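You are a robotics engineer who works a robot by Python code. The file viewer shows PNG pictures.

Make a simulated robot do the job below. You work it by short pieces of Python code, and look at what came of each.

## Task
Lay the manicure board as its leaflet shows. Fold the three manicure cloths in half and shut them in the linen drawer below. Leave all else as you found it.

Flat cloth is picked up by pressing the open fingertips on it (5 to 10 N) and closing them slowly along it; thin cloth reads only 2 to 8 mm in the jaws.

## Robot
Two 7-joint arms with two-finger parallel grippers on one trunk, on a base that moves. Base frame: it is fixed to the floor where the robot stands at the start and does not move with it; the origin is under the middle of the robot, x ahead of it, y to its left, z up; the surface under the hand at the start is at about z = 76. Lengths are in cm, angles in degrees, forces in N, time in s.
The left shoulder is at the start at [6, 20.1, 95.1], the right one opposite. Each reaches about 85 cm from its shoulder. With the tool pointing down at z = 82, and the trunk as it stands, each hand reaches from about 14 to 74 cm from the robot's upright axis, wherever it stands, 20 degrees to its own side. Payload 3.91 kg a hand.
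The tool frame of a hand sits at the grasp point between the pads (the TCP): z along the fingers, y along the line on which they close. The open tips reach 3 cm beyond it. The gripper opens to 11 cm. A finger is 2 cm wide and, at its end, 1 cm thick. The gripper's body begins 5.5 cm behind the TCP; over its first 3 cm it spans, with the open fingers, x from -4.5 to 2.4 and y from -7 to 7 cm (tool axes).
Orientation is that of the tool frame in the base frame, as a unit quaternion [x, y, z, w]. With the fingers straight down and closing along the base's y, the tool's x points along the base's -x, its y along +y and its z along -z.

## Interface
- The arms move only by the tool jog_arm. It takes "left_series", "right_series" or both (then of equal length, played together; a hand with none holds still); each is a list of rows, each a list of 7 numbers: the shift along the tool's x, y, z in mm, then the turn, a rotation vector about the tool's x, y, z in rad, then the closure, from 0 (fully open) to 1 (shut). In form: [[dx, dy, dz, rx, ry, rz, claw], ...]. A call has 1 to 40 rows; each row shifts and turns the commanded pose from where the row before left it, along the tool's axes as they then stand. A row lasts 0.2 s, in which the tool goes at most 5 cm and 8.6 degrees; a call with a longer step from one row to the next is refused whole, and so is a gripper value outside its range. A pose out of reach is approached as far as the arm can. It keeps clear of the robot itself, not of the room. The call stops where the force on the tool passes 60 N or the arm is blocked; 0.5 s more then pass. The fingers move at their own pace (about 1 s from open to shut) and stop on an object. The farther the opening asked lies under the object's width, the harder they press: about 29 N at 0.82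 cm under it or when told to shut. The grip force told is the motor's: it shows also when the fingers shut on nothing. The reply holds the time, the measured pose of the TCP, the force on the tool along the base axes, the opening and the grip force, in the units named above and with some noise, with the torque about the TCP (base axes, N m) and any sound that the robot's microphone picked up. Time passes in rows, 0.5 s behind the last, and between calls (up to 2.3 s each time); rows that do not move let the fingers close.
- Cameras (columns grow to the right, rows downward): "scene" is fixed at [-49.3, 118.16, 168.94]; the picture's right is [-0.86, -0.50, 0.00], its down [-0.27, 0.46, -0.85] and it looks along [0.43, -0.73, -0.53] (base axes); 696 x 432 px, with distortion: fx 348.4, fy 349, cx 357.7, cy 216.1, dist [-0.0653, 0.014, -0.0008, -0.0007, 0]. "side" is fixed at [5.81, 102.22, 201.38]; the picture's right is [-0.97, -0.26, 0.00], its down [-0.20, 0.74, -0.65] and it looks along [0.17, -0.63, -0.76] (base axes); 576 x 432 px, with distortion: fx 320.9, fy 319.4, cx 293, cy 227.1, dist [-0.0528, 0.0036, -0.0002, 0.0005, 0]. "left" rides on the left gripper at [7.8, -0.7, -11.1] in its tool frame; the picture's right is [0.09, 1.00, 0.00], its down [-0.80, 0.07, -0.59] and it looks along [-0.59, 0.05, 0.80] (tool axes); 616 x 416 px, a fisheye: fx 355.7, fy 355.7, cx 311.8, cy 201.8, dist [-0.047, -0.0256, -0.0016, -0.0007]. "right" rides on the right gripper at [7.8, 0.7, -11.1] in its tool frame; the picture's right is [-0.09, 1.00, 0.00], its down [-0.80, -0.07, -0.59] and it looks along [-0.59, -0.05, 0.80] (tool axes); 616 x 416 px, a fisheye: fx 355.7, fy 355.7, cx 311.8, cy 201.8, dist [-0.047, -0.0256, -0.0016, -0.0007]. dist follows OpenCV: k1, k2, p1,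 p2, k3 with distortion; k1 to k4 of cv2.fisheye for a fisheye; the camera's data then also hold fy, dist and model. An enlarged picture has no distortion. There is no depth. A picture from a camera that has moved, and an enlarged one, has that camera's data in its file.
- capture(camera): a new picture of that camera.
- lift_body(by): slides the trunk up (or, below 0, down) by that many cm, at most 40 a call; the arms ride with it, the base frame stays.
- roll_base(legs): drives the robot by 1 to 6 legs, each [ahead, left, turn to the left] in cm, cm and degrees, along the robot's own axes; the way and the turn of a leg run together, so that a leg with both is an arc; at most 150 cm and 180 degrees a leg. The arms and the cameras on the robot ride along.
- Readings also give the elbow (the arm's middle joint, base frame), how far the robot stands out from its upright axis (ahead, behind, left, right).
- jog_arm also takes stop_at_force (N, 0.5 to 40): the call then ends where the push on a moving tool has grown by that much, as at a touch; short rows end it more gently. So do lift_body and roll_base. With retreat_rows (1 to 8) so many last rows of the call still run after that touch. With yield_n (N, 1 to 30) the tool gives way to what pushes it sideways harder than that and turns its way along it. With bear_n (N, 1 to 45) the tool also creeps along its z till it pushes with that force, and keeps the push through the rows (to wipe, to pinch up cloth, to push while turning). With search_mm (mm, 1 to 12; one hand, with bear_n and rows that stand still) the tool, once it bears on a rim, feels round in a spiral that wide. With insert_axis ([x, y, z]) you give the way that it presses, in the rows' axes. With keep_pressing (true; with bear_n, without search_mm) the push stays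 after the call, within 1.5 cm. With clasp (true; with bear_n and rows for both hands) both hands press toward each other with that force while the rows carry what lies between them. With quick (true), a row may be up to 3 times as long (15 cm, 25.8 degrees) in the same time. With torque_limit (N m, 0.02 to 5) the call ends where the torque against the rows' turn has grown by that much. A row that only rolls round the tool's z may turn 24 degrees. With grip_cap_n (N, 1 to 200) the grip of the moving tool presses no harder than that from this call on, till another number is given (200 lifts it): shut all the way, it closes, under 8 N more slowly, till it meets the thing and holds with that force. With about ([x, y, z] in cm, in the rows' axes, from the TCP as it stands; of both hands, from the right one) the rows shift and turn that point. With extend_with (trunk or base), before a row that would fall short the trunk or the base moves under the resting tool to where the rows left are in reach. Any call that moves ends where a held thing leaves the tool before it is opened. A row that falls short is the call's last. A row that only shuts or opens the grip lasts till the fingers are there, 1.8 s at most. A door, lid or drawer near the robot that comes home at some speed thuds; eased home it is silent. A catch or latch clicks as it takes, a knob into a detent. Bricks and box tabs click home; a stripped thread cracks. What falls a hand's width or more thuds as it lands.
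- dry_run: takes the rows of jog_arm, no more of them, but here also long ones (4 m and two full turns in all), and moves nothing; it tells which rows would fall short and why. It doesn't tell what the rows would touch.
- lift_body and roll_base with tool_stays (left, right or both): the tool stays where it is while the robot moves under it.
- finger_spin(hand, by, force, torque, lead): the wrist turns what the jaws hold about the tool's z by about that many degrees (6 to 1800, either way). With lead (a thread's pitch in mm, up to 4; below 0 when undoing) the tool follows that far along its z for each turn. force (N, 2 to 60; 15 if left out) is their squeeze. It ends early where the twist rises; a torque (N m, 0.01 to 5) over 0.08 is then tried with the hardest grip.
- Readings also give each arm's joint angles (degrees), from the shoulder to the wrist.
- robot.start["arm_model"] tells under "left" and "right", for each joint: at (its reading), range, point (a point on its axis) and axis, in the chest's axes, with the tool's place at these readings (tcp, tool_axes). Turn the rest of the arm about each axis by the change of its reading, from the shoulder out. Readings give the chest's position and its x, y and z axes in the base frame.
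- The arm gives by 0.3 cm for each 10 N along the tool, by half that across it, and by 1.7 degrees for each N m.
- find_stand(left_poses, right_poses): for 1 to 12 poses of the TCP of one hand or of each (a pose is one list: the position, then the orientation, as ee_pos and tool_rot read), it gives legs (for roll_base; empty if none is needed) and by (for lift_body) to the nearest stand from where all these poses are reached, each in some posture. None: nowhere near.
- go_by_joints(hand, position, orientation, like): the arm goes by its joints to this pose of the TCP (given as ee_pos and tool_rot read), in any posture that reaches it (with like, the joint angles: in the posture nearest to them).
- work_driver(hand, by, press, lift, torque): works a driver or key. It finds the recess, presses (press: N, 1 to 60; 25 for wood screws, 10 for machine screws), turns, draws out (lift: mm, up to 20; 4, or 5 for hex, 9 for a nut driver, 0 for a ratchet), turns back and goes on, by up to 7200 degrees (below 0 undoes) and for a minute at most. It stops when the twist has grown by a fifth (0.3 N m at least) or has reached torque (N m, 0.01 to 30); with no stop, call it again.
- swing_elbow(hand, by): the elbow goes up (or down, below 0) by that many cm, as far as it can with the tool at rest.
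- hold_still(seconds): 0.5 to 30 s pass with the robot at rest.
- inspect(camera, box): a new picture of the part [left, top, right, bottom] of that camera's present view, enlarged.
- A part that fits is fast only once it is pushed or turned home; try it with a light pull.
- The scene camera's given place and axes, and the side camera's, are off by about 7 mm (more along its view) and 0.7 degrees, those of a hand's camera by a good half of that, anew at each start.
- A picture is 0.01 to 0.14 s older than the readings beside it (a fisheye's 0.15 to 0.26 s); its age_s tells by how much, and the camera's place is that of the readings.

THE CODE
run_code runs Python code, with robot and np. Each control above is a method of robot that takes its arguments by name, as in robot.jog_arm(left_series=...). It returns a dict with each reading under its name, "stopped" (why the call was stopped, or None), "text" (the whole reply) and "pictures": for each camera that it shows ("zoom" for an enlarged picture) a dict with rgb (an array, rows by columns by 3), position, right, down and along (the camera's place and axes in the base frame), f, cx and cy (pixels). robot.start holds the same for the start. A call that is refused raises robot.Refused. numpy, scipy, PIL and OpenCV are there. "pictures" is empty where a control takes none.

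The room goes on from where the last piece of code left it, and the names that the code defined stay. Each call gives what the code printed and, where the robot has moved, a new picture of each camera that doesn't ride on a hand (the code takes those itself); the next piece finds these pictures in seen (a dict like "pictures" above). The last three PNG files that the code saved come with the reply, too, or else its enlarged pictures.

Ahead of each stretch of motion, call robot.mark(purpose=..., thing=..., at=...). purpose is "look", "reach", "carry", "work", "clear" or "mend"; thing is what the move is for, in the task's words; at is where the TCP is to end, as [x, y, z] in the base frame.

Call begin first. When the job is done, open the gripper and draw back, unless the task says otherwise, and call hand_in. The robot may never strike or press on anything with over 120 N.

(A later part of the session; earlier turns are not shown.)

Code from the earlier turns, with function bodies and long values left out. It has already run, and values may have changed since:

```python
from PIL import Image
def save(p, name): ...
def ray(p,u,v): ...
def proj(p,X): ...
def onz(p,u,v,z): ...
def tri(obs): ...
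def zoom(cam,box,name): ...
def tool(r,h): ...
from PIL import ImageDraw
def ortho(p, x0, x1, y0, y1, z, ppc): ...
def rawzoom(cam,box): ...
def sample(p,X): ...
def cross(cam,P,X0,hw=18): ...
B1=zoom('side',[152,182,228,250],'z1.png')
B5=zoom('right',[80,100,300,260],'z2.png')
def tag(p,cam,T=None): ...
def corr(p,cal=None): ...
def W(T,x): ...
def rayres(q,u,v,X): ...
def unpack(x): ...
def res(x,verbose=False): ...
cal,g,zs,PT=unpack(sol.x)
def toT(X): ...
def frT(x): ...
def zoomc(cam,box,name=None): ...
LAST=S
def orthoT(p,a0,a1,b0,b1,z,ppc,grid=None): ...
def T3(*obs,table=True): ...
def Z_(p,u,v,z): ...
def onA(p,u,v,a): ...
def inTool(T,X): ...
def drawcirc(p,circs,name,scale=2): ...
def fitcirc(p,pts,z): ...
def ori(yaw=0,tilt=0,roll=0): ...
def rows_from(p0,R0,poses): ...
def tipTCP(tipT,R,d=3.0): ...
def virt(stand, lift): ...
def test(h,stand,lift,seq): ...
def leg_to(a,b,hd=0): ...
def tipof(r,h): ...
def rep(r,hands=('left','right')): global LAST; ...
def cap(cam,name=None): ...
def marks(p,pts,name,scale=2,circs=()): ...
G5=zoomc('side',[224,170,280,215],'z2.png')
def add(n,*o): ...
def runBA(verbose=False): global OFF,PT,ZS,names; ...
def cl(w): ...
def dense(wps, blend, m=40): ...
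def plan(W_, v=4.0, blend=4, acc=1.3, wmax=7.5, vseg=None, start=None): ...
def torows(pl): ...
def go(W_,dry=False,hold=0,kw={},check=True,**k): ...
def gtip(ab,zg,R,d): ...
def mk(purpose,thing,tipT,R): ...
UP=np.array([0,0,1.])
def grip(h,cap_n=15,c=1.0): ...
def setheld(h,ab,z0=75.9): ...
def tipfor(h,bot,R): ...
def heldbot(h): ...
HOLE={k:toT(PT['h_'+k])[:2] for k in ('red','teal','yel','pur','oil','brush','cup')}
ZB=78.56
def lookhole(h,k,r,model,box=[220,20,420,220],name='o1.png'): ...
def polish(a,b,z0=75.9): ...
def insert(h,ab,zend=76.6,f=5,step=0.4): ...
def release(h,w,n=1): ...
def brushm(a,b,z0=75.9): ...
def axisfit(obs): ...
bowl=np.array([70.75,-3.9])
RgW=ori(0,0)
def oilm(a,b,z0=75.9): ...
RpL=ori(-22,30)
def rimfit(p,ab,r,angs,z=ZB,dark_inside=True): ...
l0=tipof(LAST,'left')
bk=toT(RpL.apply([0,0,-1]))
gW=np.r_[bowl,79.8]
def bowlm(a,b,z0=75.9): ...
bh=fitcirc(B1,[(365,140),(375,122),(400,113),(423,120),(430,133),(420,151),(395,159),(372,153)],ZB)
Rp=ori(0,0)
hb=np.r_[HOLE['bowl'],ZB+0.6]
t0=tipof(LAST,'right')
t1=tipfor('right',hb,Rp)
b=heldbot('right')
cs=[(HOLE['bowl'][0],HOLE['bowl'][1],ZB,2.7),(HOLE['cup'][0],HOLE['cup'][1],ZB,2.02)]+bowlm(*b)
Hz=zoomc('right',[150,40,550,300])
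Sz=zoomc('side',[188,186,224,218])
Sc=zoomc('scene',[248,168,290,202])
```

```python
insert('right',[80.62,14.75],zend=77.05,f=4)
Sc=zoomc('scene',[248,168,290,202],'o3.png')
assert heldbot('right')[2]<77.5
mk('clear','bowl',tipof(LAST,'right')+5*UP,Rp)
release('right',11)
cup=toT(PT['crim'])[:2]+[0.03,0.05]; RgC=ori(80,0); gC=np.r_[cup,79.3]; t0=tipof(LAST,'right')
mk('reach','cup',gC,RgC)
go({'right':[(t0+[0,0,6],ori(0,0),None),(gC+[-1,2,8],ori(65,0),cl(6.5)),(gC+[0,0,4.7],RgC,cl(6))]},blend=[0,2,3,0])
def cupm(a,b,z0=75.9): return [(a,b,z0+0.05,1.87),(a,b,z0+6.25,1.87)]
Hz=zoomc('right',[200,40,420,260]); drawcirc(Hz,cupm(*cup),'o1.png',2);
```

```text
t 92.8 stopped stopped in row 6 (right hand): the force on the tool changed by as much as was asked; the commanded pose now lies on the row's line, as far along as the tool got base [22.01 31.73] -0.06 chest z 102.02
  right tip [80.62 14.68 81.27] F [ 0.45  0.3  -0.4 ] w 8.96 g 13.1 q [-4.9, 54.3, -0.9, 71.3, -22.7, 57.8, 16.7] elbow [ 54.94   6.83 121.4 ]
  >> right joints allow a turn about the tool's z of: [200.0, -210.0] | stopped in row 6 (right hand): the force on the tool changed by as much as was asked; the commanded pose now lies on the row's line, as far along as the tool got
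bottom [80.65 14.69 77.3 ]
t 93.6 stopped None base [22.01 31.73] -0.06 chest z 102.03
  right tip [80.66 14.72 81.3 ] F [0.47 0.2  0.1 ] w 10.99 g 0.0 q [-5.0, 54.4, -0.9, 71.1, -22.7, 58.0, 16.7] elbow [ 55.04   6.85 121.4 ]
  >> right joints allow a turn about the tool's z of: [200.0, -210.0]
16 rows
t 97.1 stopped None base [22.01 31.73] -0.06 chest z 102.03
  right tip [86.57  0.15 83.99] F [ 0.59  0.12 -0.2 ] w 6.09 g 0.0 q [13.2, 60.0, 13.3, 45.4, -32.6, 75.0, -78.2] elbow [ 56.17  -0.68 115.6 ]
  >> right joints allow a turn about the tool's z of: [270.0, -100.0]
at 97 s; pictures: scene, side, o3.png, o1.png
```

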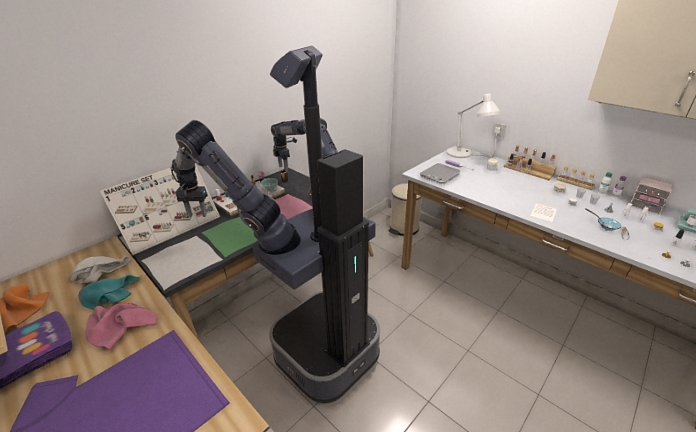

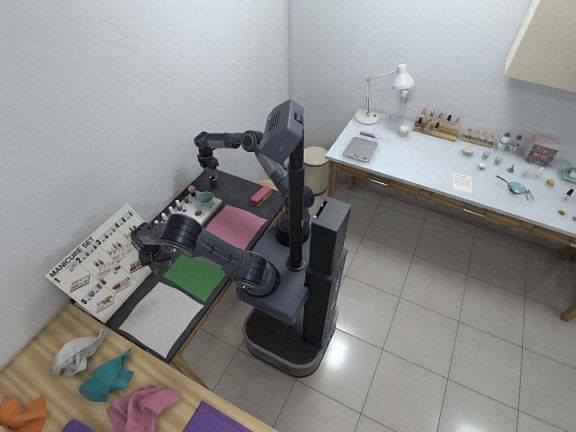

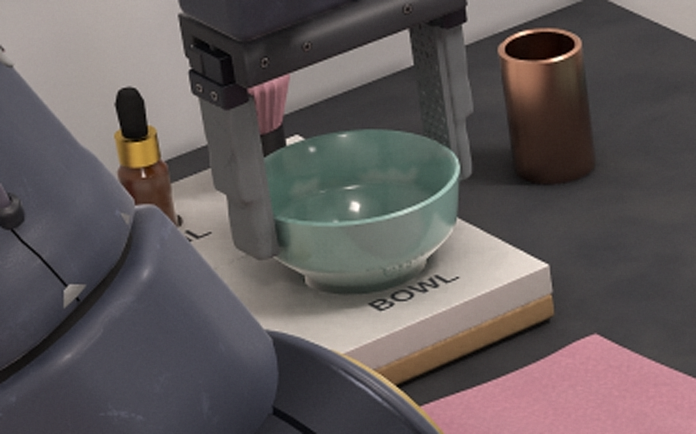

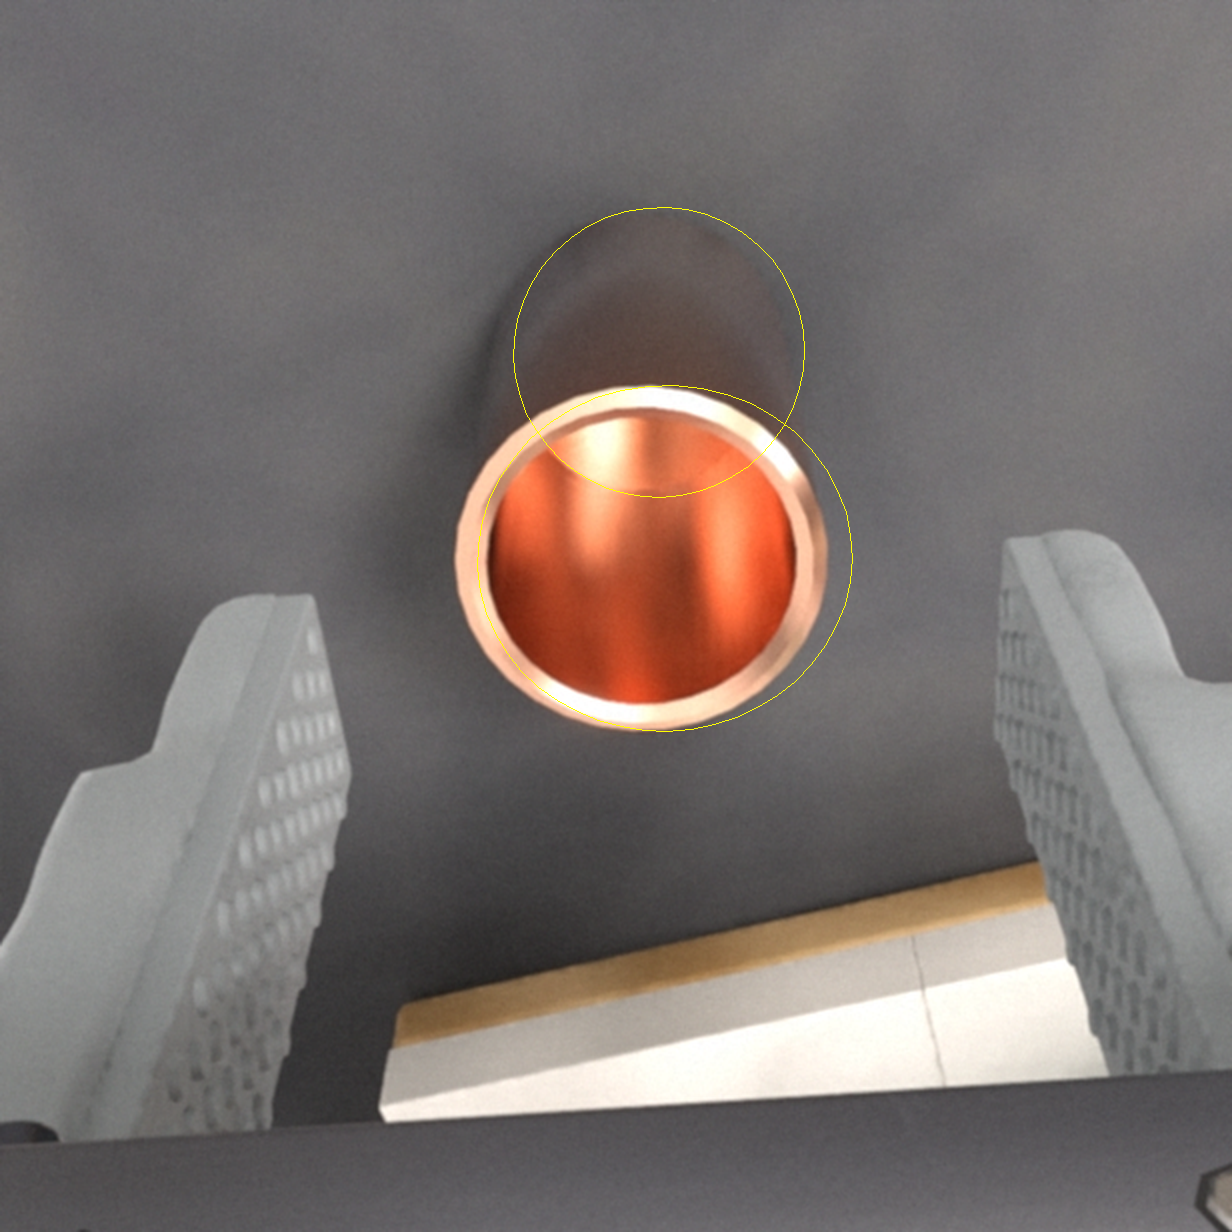

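```python
c=fitcirc(Hz,np.array([(456,556),(500,445),(642,385),(780,435),(828,556),(775,678),(642,730),(505,675)])/2-.5,82.15); print(c)
cup=c[:2]; gC=np.r_[cup,79.3]
go({'right':[(gC,RgC,cl(5.5))]},v=2.5)
grip('right',15); setheld('right',cup)
Rp=ori(85,0); hb=np.r_[HOLE['cup'],ZB+0.6]; t0=tipof(LAST,'right'); t1=tipfor('right',hb,Rp)
mk('carry','cup',t1-1.9*UP,Rp)
go({'right':[(t0+[-0.5,0,9.5],RgC,None),(t1+[0,0,6.3],Rp,None),(t1,Rp,None)]},blend=[0,3,2.2,0],hold=1)
b=heldbot('right'); print(b)
cs=[(HOLE['cup'][0],HOLE['cup'][1],ZB,2.02)]+cupm(*b)
Hz=zoomc('right',[210,40,410,240]); drawcirc(Hz,cs,'o1.png',2)
Sz=zoomc('side',[182,194,214,222]); drawcirc(Sz,cs,'o2.png',2);
```

```text
[86.84  0.07  1.87]
4 rows
t 98.3 stopped None base [22.01 31.73] -0.06 chest z 102.03
  right tip [86.85  0.04 79.23] F [ 0.47  0.2  -0.1 ] w 5.6 g 0.1 q [14.4, 64.5, 12.5, 45.0, -33.1, 70.8, -78.2] elbow [ 57.21  -0.77 113.1 ]
  >> right joints allow a turn about the tool's z of: [270.0, -100.0]
t 99.6 stopped None base [22.01 31.73] -0.06 chest z 102.03
  right tip [86.82  0.07 79.3 ] F [ 0.37 -0.33  0.  ] w 3.74 g 13.7 q [14.5, 64.4, 12.6, 45.0, -33.0, 70.9, -78.7] elbow [ 57.13  -0.89 113.2 ]
  >> right joints allow a turn about the tool's z of: [270.0, -100.0]
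bottom in tool [0.01 0.   6.4 ]
14 rows
t 102.6 stopped None base [22.01 31.73] -0.06 chest z 101.94
  right tip [80.14 22.76 82.44] F [ 0.43 -0.12 -0.5 ] w 3.74 g 14.3 q [-5.7, 57.8, 13.7, 69.1, -35.0, 63.7, -52.8] elbow [ 56.18   7.8  119.8 ]
  >> right joints allow a turn about the tool's z of: [270.0, -130.0]
[80.14 22.76 79.04]
at 103 s; pictures: scene, side, o1.png, o2.png
```

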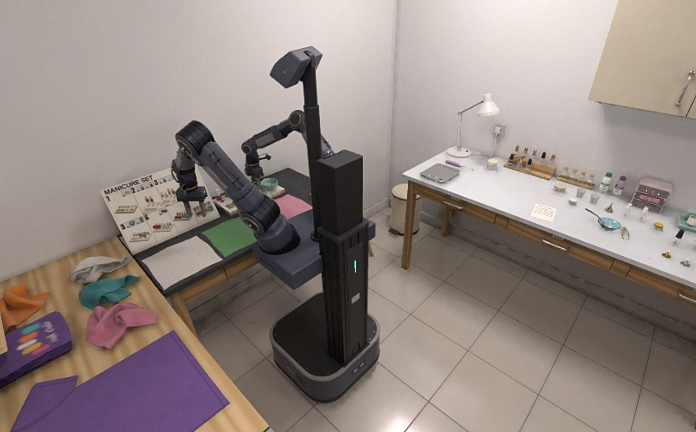

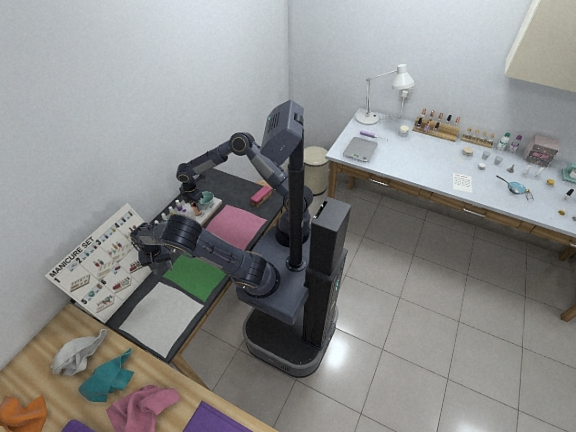

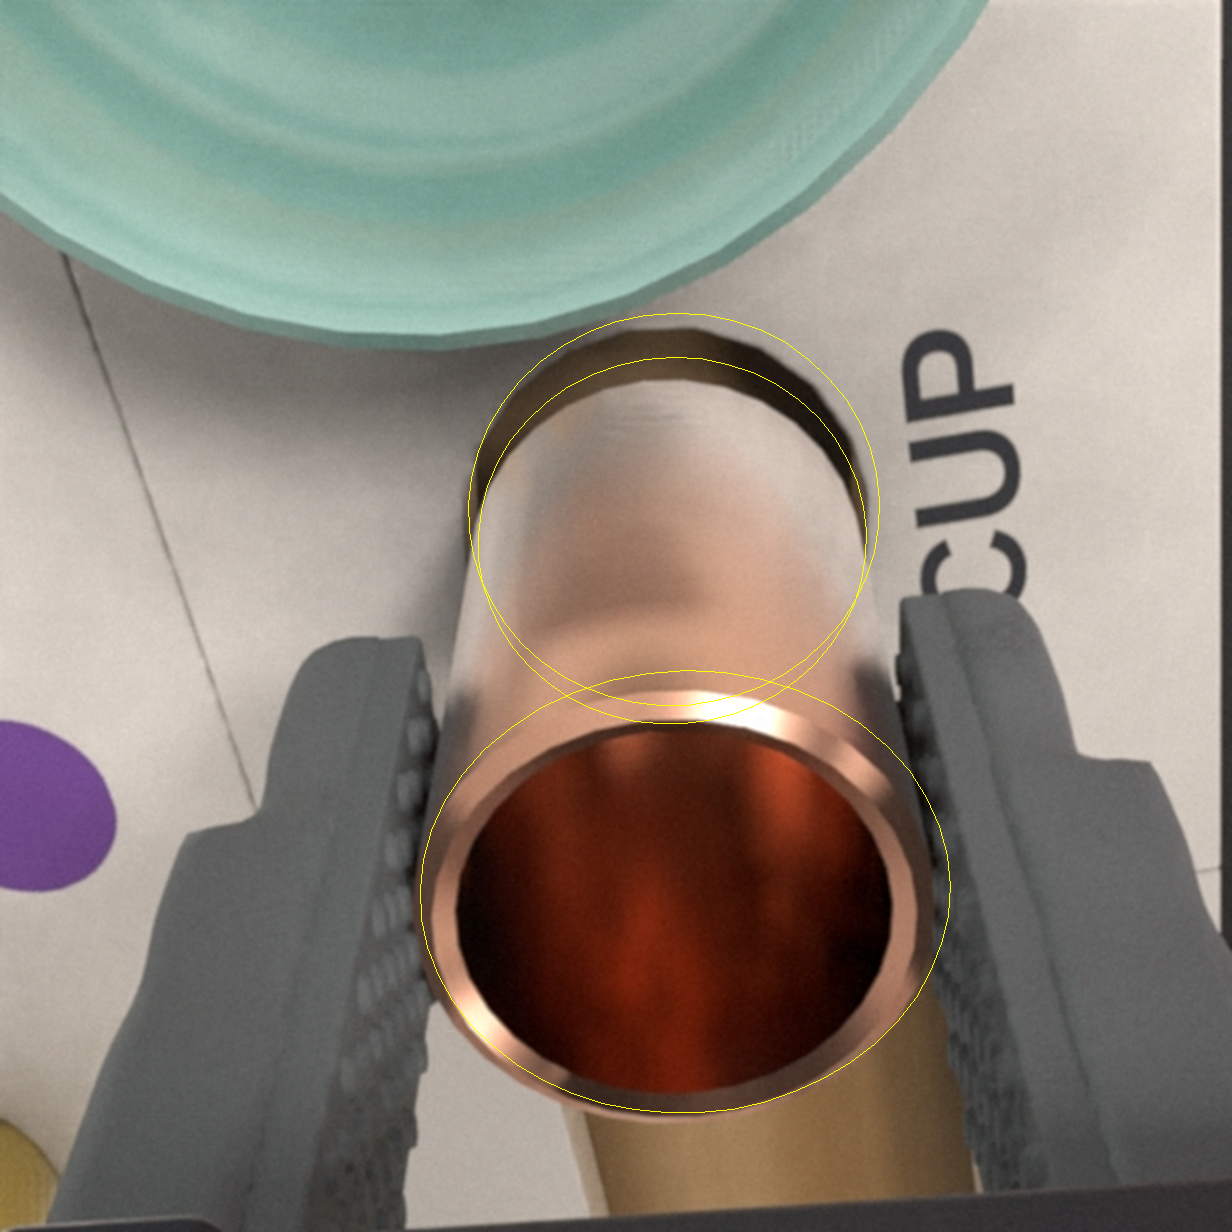

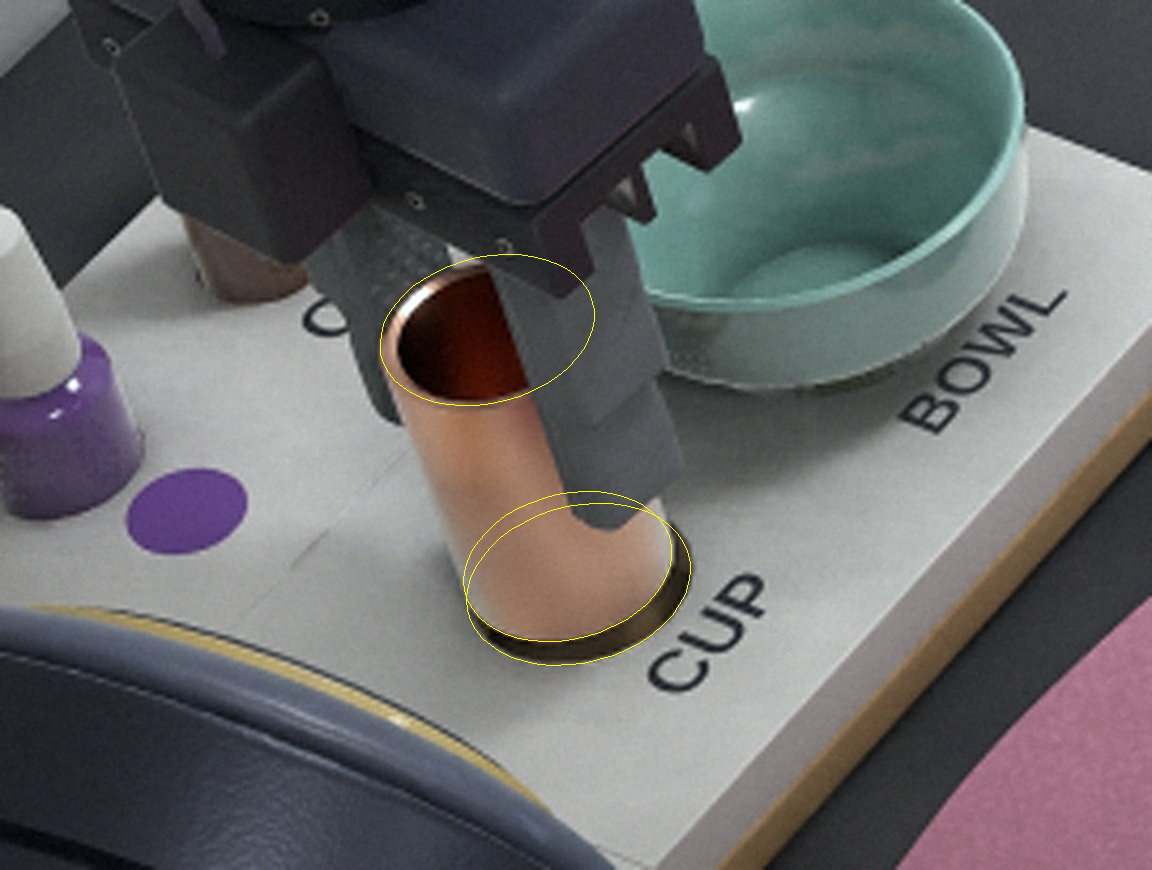

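```python
insert('right',[80.12,22.62],zend=77.05,f=4)
Sz=zoomc('side',[182,194,214,222],'o2.png')
assert heldbot('right')[2]<77.5
mk('clear','cup',tipof(LAST,'right')+5*UP,Rp)
release('right',5.5)
cs=np.array([Z_(G5,271,328,75.9),Z_(G5,335,362,75.9),Z_(G5,485,226,75.9)]); print(cs,[Z_(G5,u,v,77.2) for u,v in ((270,305),(335,338),(484,203))])
wr=((cs[0]+cs[2])/2)[:2]; d=cs[1]-cs[2]; ang=np.degrees(np.arctan2(d[0],d[1])); print(wr,ang,np.linalg.norm(d),np.linalg.norm(cs[0]-cs[1]))
RgS=ori(90-ang,0); gS=np.r_[wr,77.5]; t0=tipof(LAST,'right')
mk('reach','wrist rest',gS,RgS)
go({'right':[(t0+[0,0,6.5],Rp,None),(gS+[2,2,9.5],RgS,cl(7)),(gS+[0,0,5.5],RgS,cl(7))]},blend=[0,2,4,0],hold=1)
Hz=zoomc('right',[170,0,450,270],'o1.png'); cap('right','o3.png');
```

```text
t 104.3 stopped stopped in row 5 (right hand): the force on the tool changed by as much as was asked; the commanded pose now lies on the row's line, as far along as the tool got base [22.01 31.73] -0.06 chest z 101.93
  right tip [80.09 22.56 80.7 ] F [-0.43  0.63  0.1 ] w 3.74 g 13.7 q [-5.0, 59.2, 13.2, 69.5, -35.4, 61.6, -52.8] elbow [ 56.59   7.78 119.1 ]
  >> right joints allow a turn about the tool's z of: [270.0, -130.0] | stopped in row 5 (right hand): the force on the tool changed by as much as was asked; the commanded pose now lies on the row's line, as far along as the tool got
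bottom [80.09 22.56 77.3 ]
t 105.1 stopped None base [22.02 31.74] -0.06 chest z 101.94
  right tip [80.19 22.59 80.72] F [0. 0. 0.] w 5.46 g 0.1 q [-5.4, 59.3, 12.9, 69.5, -35.7, 61.6, -52.4] elbow [ 56.55   7.97 119.1 ]
  >> right joints allow a turn about the tool's z of: [270.0, -130.0]
[[61.06  2.73 75.9 ]
 [56.46  3.38 75.9 ]
 [54.3  -9.91 75.9 ]] [array([61.27,  2.24, 77.2 ]), array([56.67,  2.81, 77.2 ]), array([ 54.57, -10.41,  77.2 ])]
[57.68 -3.59] 9.232782445705066 13.467217365224665 4.6398566462106094
15 rows
t 108.5 stopped None base [22.01 31.73] -0.06 chest z 101.94
  right tip [57.67 -3.69 82.98] F [ 0.49  0.1  -0.2 ] w 6.96 g 0.0 q [28.6, 18.8, 6.8, 117.5, -32.6, 40.6, -79.2] elbow [ 37.14  -4.46 130.2 ]
  >> right joints allow a turn about the tool's z of: [340.0, -100.0]
at 109 s; pictures: scene, side, o2.png, o1.png, o3.png
```

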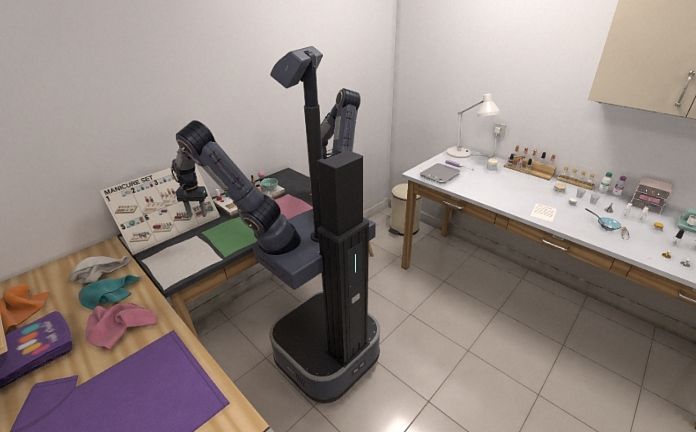

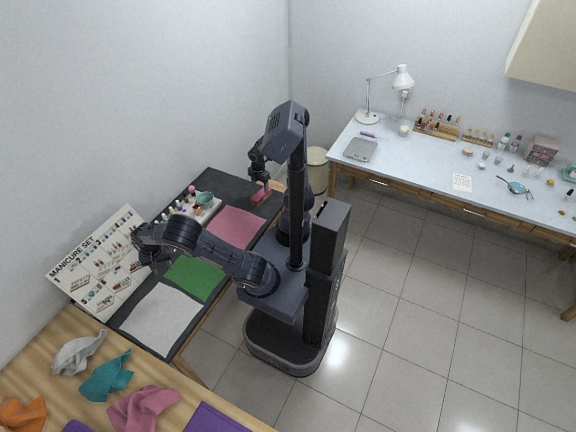

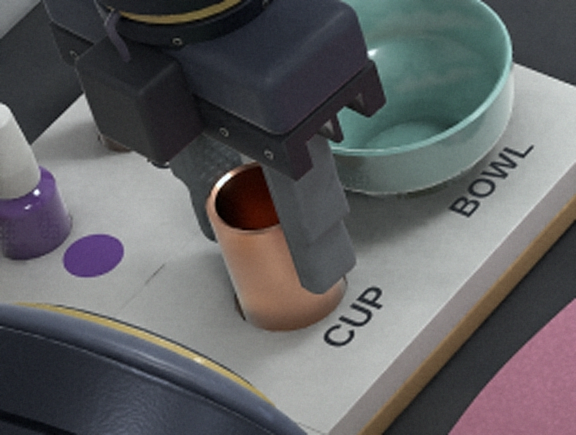

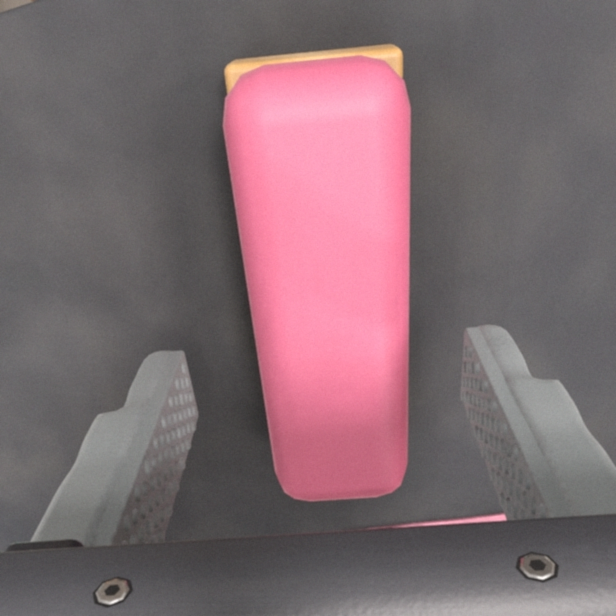

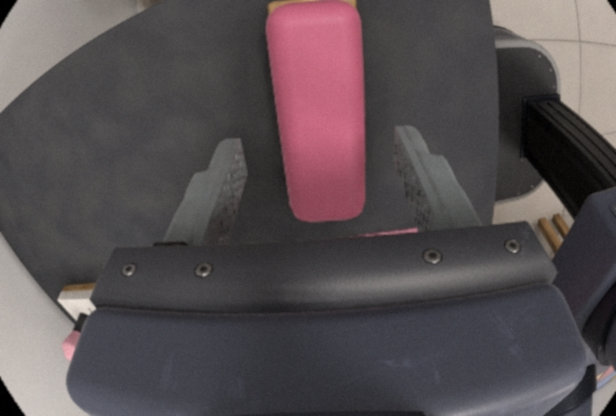

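```python
def drawrect(p,rects,name,scale=2):
    im=Image.fromarray(np.asarray(p['rgb']).astype(np.uint8)); im=im.resize((im.width*scale,im.height*scale),Image.LANCZOS); d=ImageDraw.Draw(im)
    for a,b,z,wa,wb,an in rects:
        t=np.radians(an); ub=np.array([np.sin(t),np.cos(t),0]); ua=np.array([np.cos(t),-np.sin(t),0]); C=[np.array([a,b,z])+ua*wa/2*i+ub*wb/2*j for i,j in ((1,1),(1,-1),(-1,-1),(-1,1),(1,1))]
        X=np.concatenate([np.linspace(C[i],C[i+1],10) for i in range(4)]); uv=(proj(corr(p),frT(X))+0.5)*scale
        d.line([tuple(x) for x in uv],fill=(255,255,0),width=1)
    im.save(name)
m=[(wr[0],wr[1],75.9,4.65,13.45,ang),(wr[0],wr[1],77.6,4.65,13.45,ang),(wr[0],wr[1],79.2,4.3,13.0,ang)]
drawrect(Hz,m,'o1.png'); drawrect(G5,m,'o2.png'); drawrect(B5,m,'o3.png')
```

```text
at 109 s; pictures: o1.png, o2.png, o3.png
```

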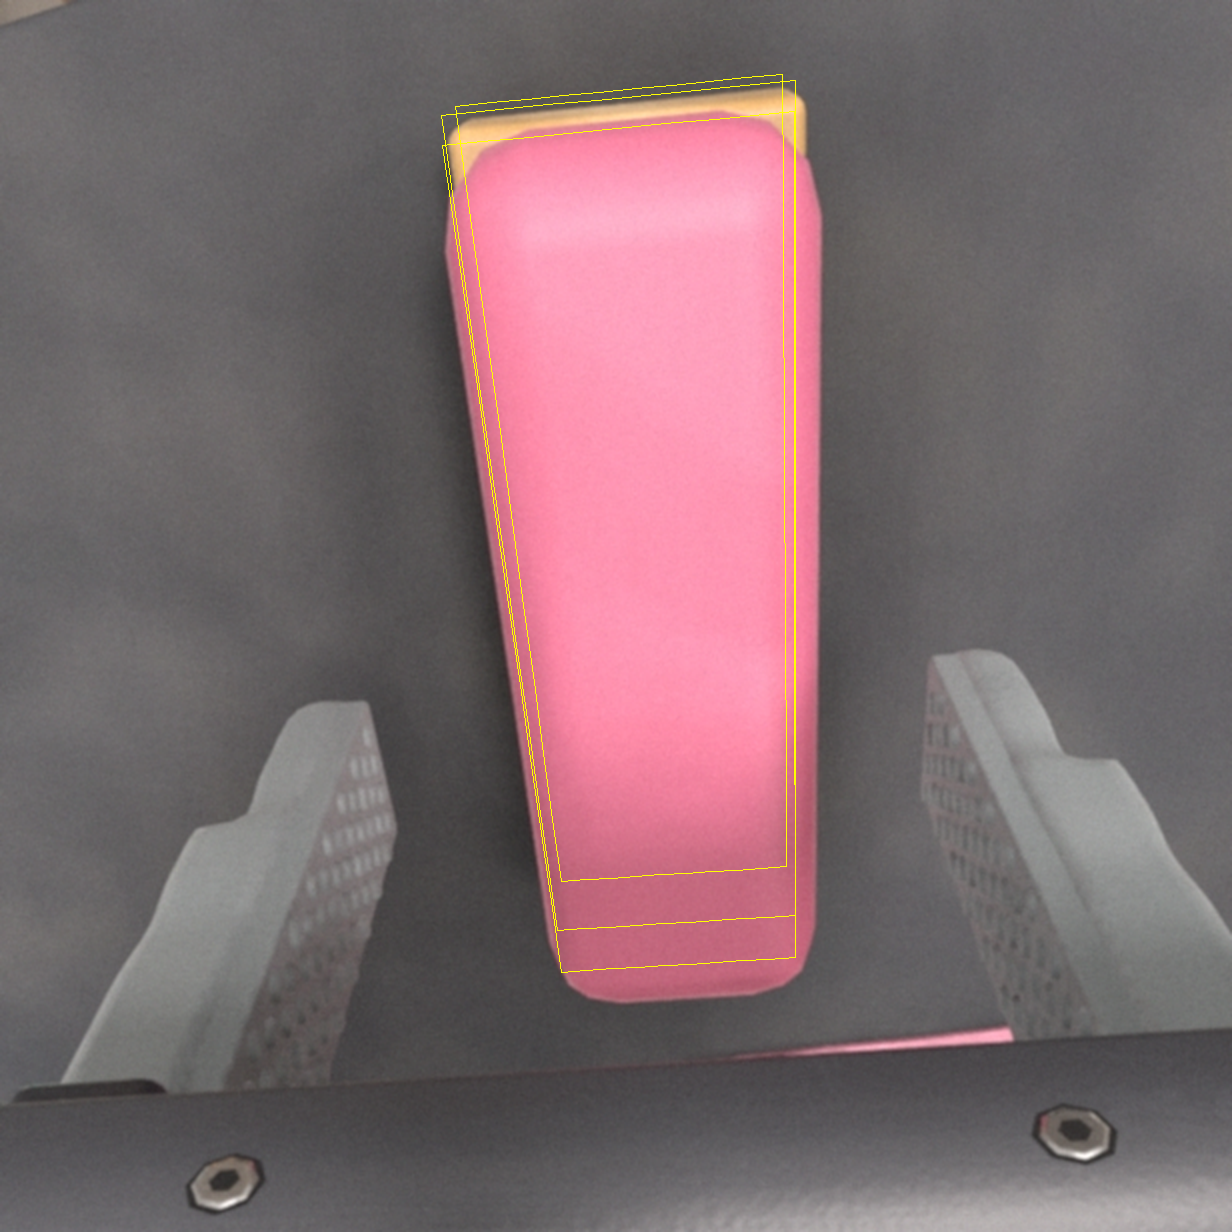

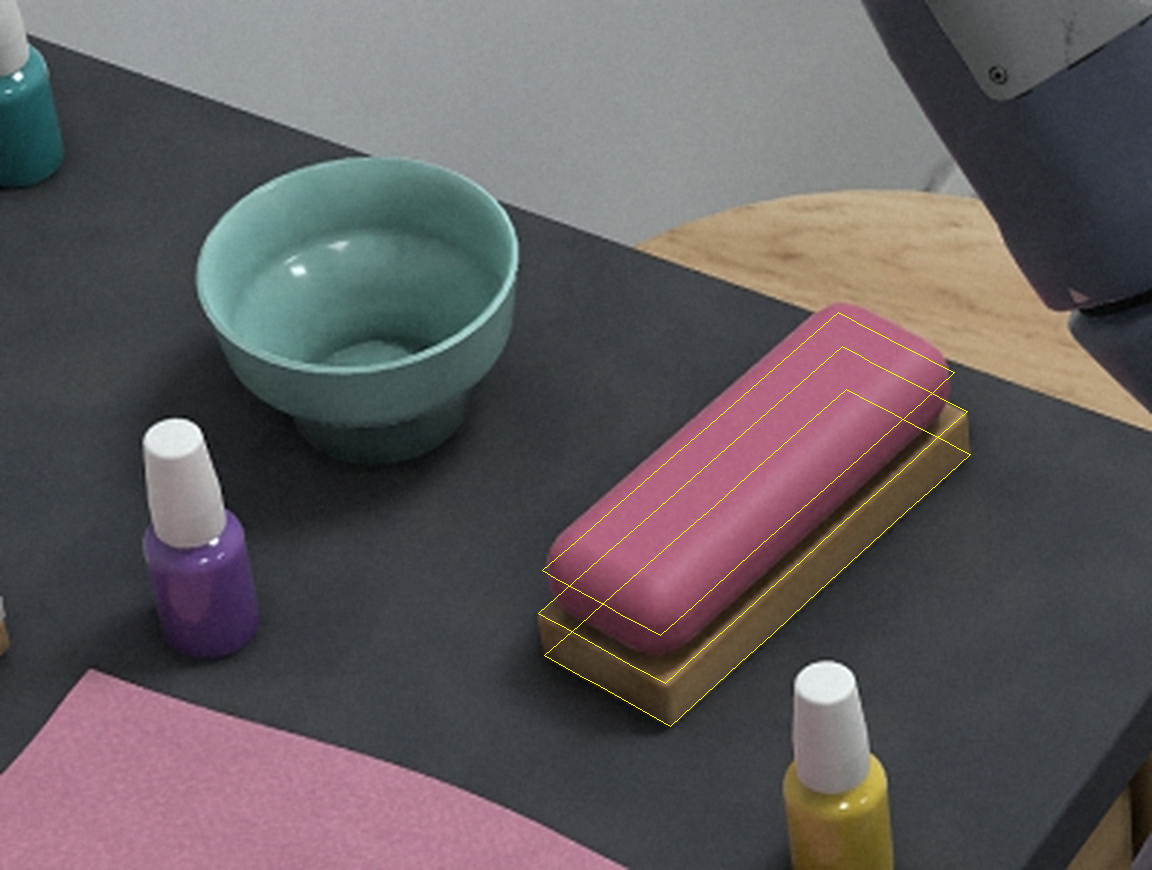

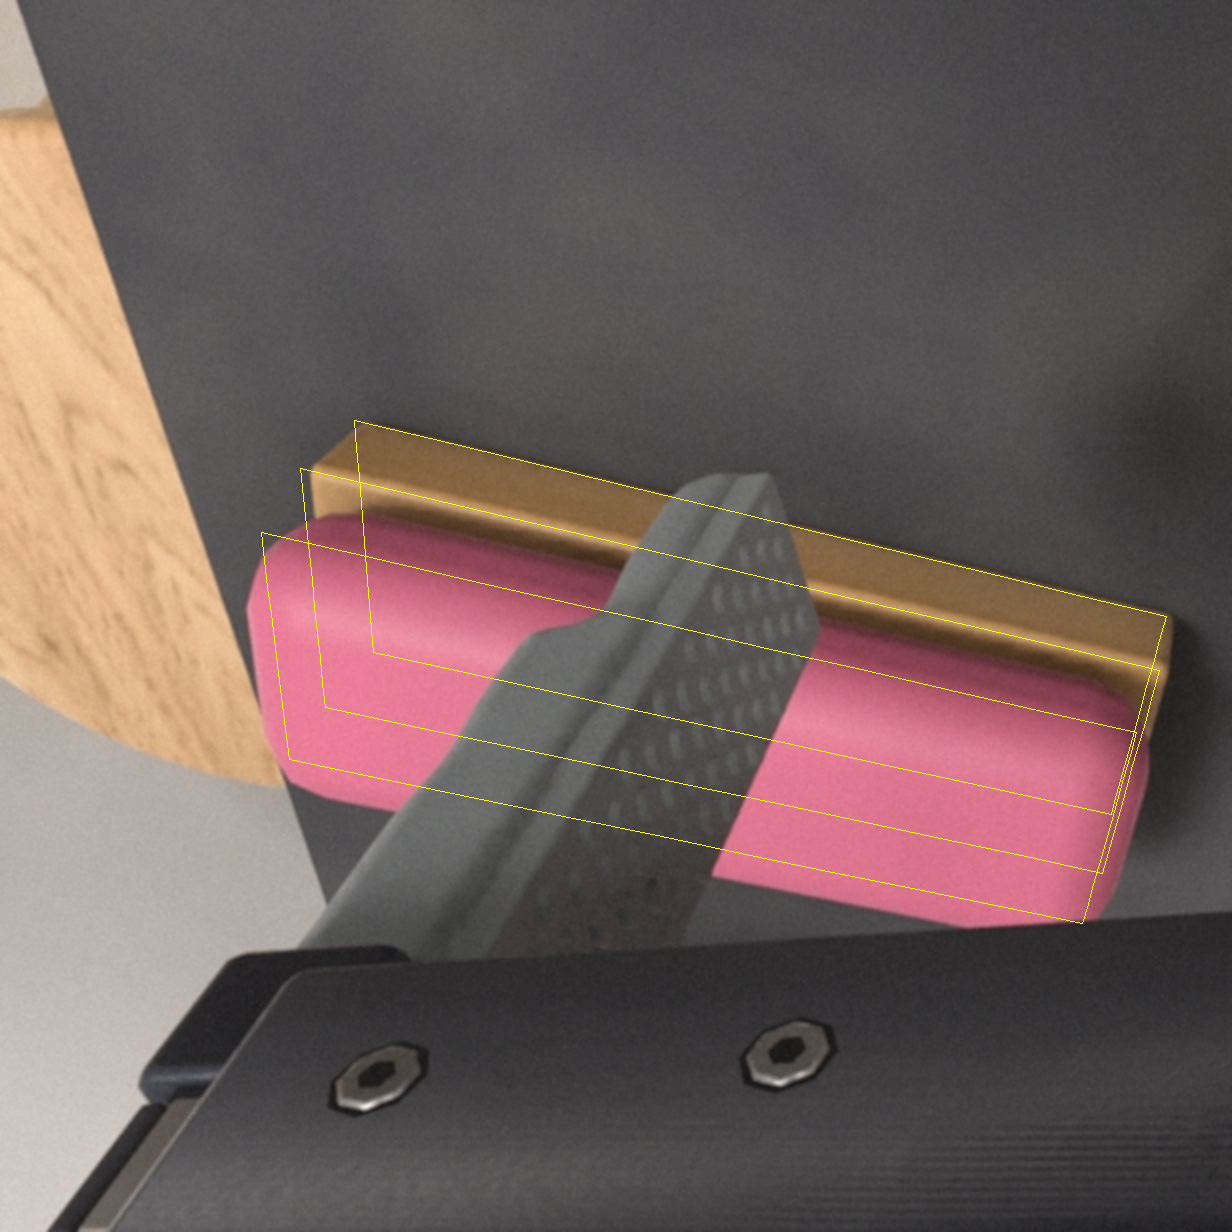

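```python
wr=np.array([57.57,-3.44]); gS=np.r_[wr,78.1]
go({'right':[(gS,RgS,cl(6.3))]},v=2.5)
grip('right',22); setheld('right',wr)
HOLE['rest']=np.array([80.1,34.66])
Rp=ori(90,0); hb=np.r_[HOLE['rest'],ZB+0.6]; t0=tipof(LAST,'right'); t1=tipfor('right',hb,Rp)
mk('carry','wrist rest',t1-1.9*UP,Rp)
go({'right':[(t0+[0,0.5,7],RgS,None),([68,33,85.5],Rp,None),(t1+[0,0,3],Rp,None),(t1,Rp,None)]},blend=[0,3,7,2.2,0],hold=1)
b=heldbot('right'); print(b); yaw=np.degrees(np.arctan2(*toT(tool(LAST,'right')[1].apply([-1,0,0]))[:2])); print(yaw)
m=[(HOLE['rest'][0],HOLE['rest'][1],ZB,5.0,13.8,0),(b[0],b[1],b[2],4.65,13.45,yaw),(b[0],b[1],b[2]+1.75,4.65,13.45,yaw)]
Hz=zoomc('right',[170,0,450,270]); drawrect(Hz,m,'o1.png')
Sz=zoomc('side',[158,203,206,243]); drawrect(Sz,m,'o2.png')
Sc=zoomc('scene',[214,180,264,218]); drawrect(Sc,m,'o3.png')
```

```text
5 rows
t 109.9 stopped None base [22.01 31.73] -0.06 chest z 101.94
  right tip [57.55 -3.46 78.08] F [0.39 0.08 0.1 ] w 6.37 g 0.1 q [27.4, 26.3, 2.8, 118.7, -38.7, 32.1, -73.2] elbow [ 40.93  -5.52 128.1 ]
  >> right joints allow a turn about the tool's z of: [340.0, -120.0]
t 110.8 stopped None base [22.01 31.73] -0.06 chest z 101.93
  right tip [57.6  -3.41 78.07] F [ 0.55 -0.19  0.1 ] w 4.79 g 15.8 q [27.3, 26.4, 2.9, 118.5, -38.6, 32.4, -73.1] elbow [ 40.93  -5.52 128.  ]
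  >> right joints allow a turn about the tool's z of: [340.0, -120.0]
bottom in tool [0.03 0.   5.17]
19 rows
t 114.9 stopped None base [22.01 31.73] -0.06 chest z 101.94
  right tip [80.03 34.77 81.35] F [ 0.57  0.22 -1.1 ] w 4.76 g 20.4 q [-16.5, 69.1, 16.3, 56.6, -36.4, 68.8, -48.8] elbow [ 57.95  15.61 116.4 ]
  >> right joints allow a turn about the tool's z of: [250.0, -130.0]
[80.03 34.73 79.18]
0.22759737000878524
at 115 s; pictures: scene, side, o1.png, o2.png, o3.png
```

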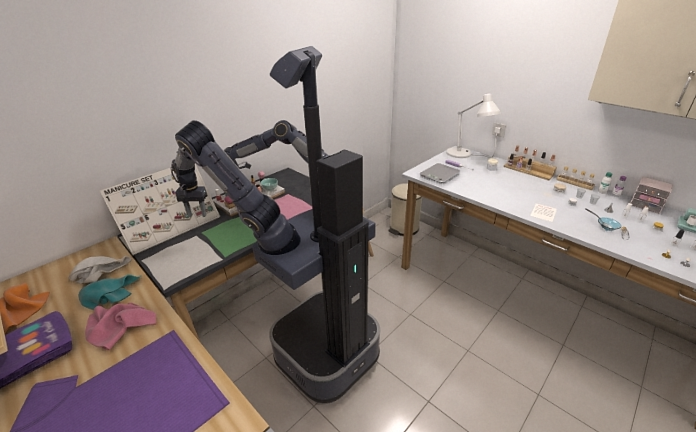

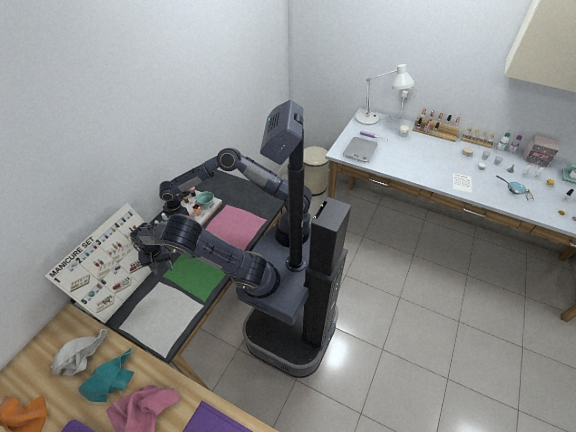

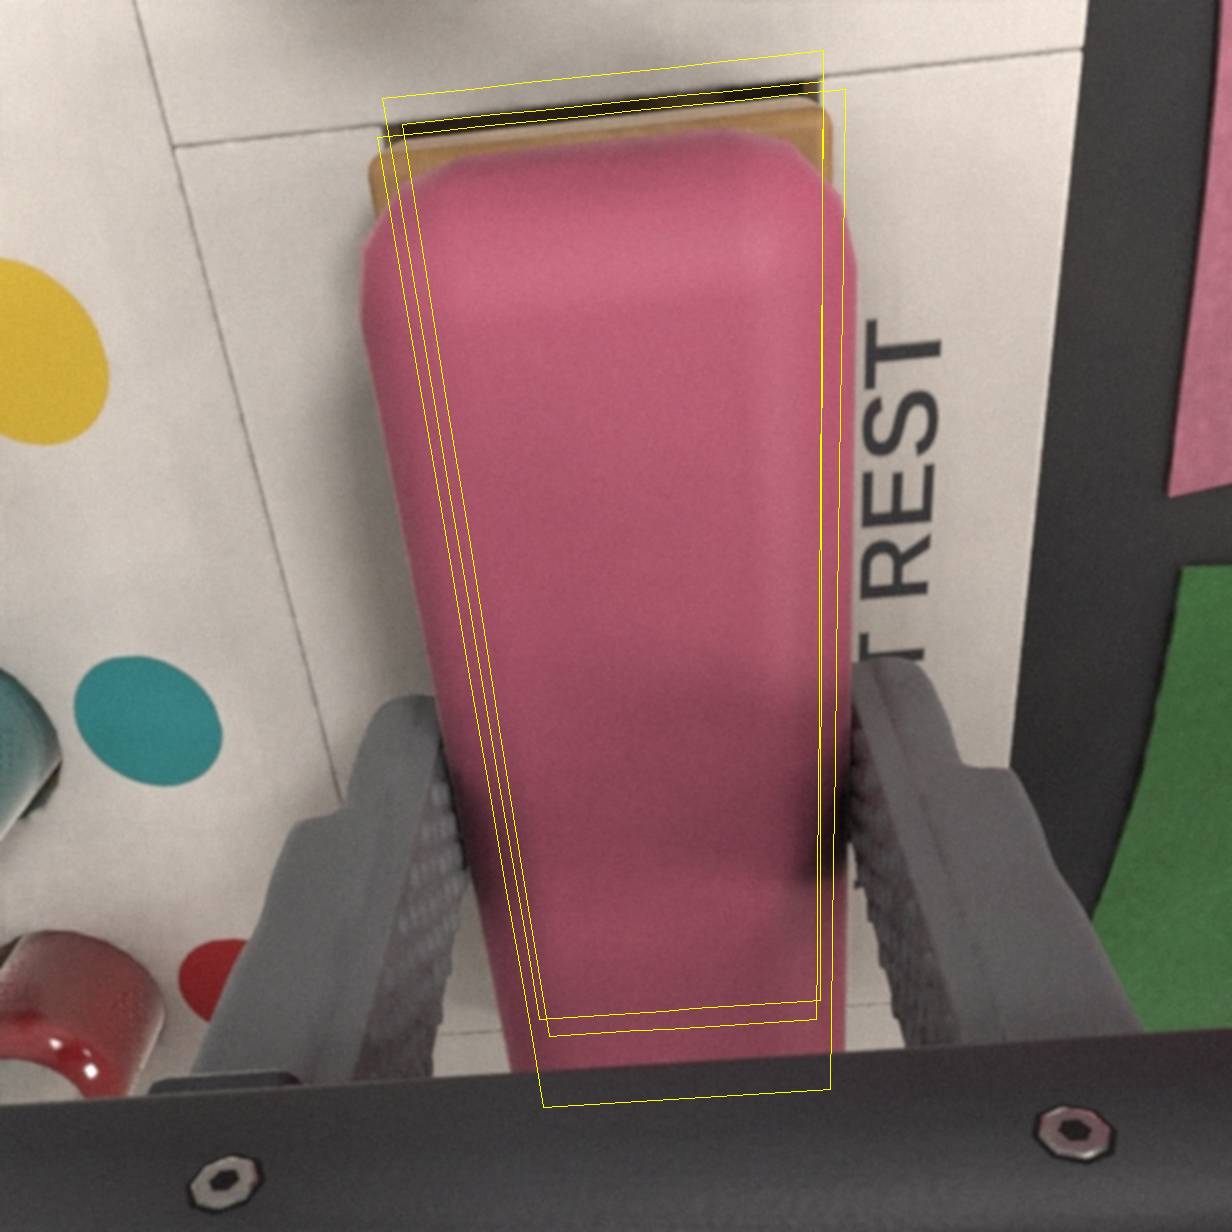

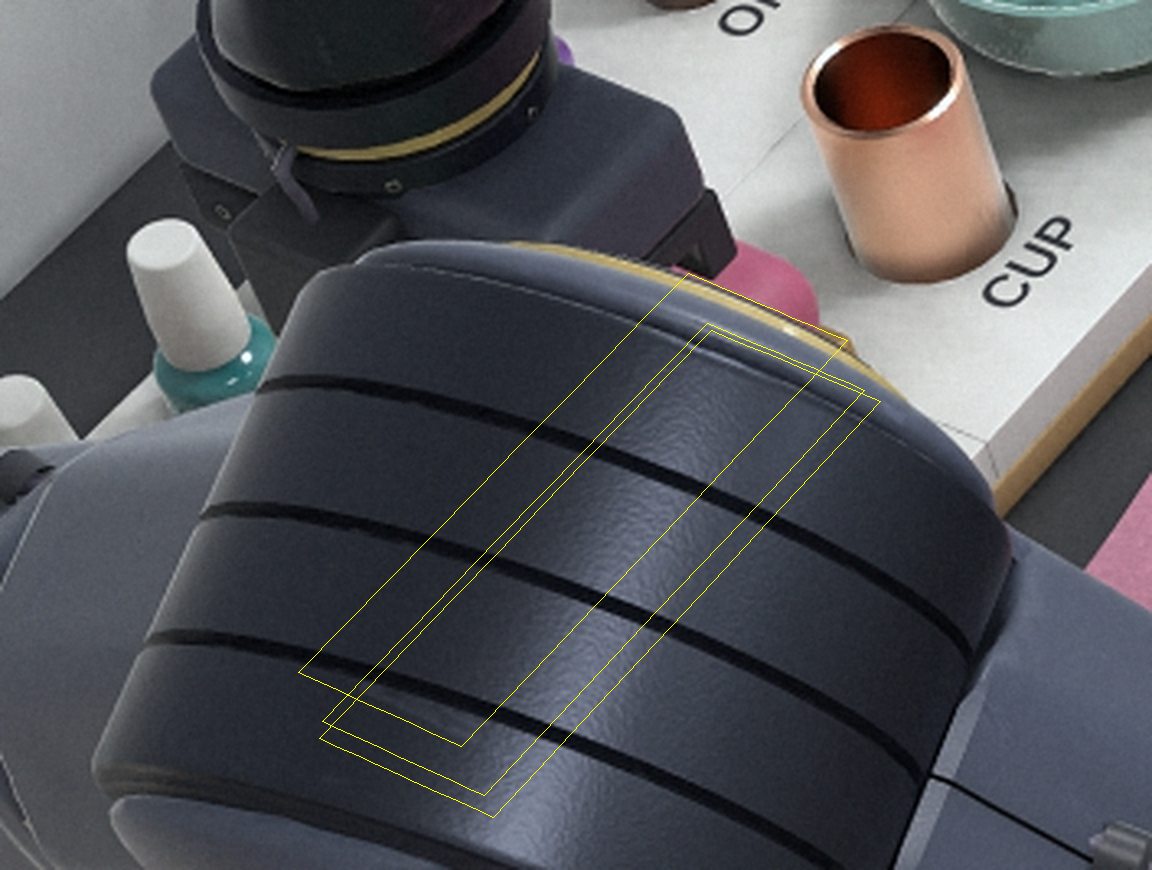

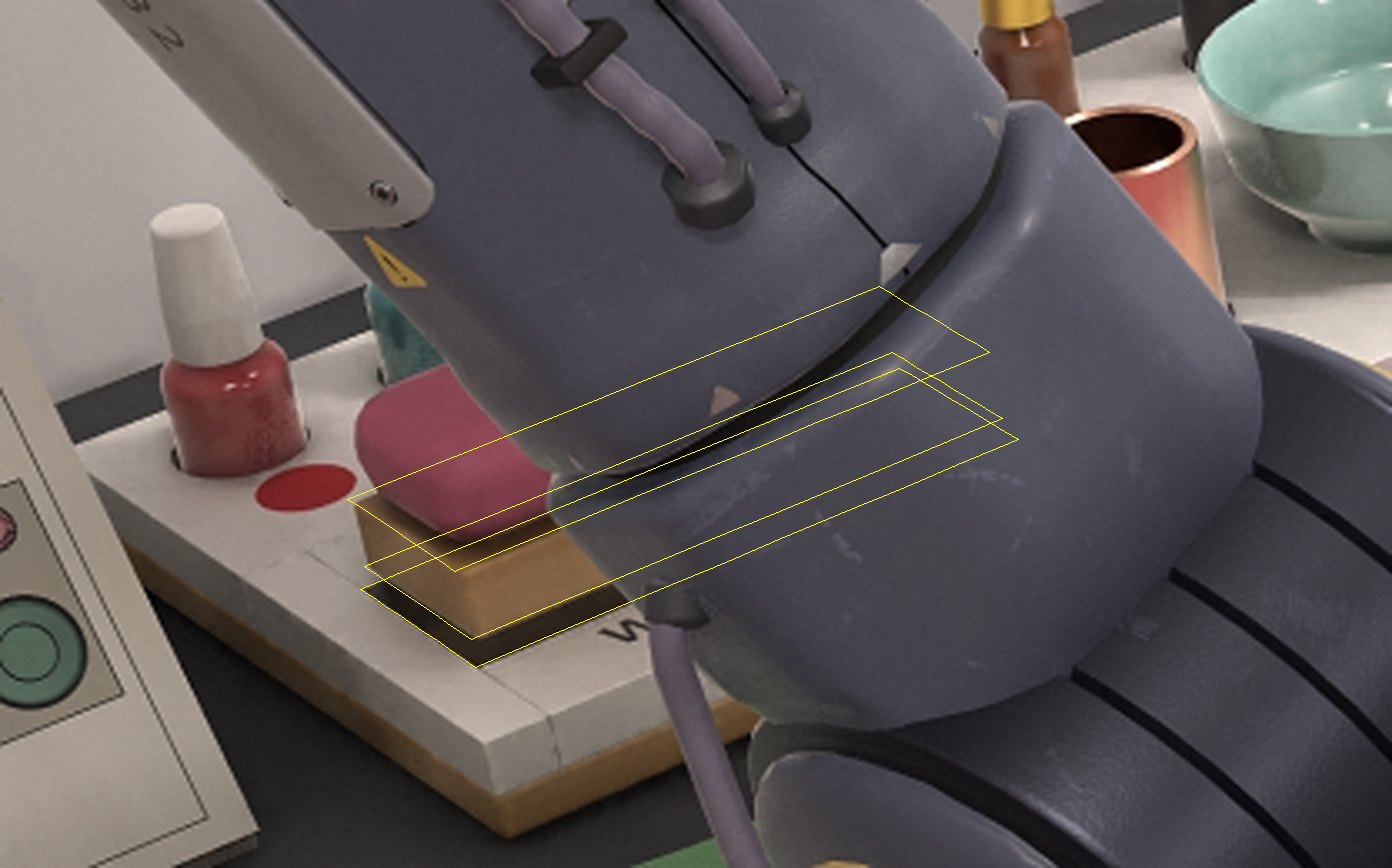

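```python
b=heldbot('right'); insert('right',b[:2]+[0.03,0.0],zend=77.05,f=4)
Hz=zoomc('right',[170,0,450,270],'o1.png'); Sc=zoomc('scene',[214,180,264,218],'o3.png')
```

```text
t 116.9 stopped stopped in row 6 (right hand): the force on the tool changed by as much as was asked; the commanded pose now lies on the row's line, as far along as the tool got base [22.01 31.73] -0.06 chest z 101.94
  right tip [80.11 34.84 79.44] F [ 0.29  0.06 -0.1 ] w 4.76 g 20.5 q [-16.2, 70.9, 15.8, 56.5, -36.8, 66.9, -48.6] elbow [ 58.4  15.9 115.4]
  >> right joints allow a turn about the tool's z of: [250.0, -130.0] | stopped in row 6 (right hand): the force on the tool changed by as much as was asked; the commanded pose now lies on the row's line, as far along as the tool got
bottom [80.1  34.8  77.27]
at 117 s; pictures: scene, side, o1.png, o3.png
```

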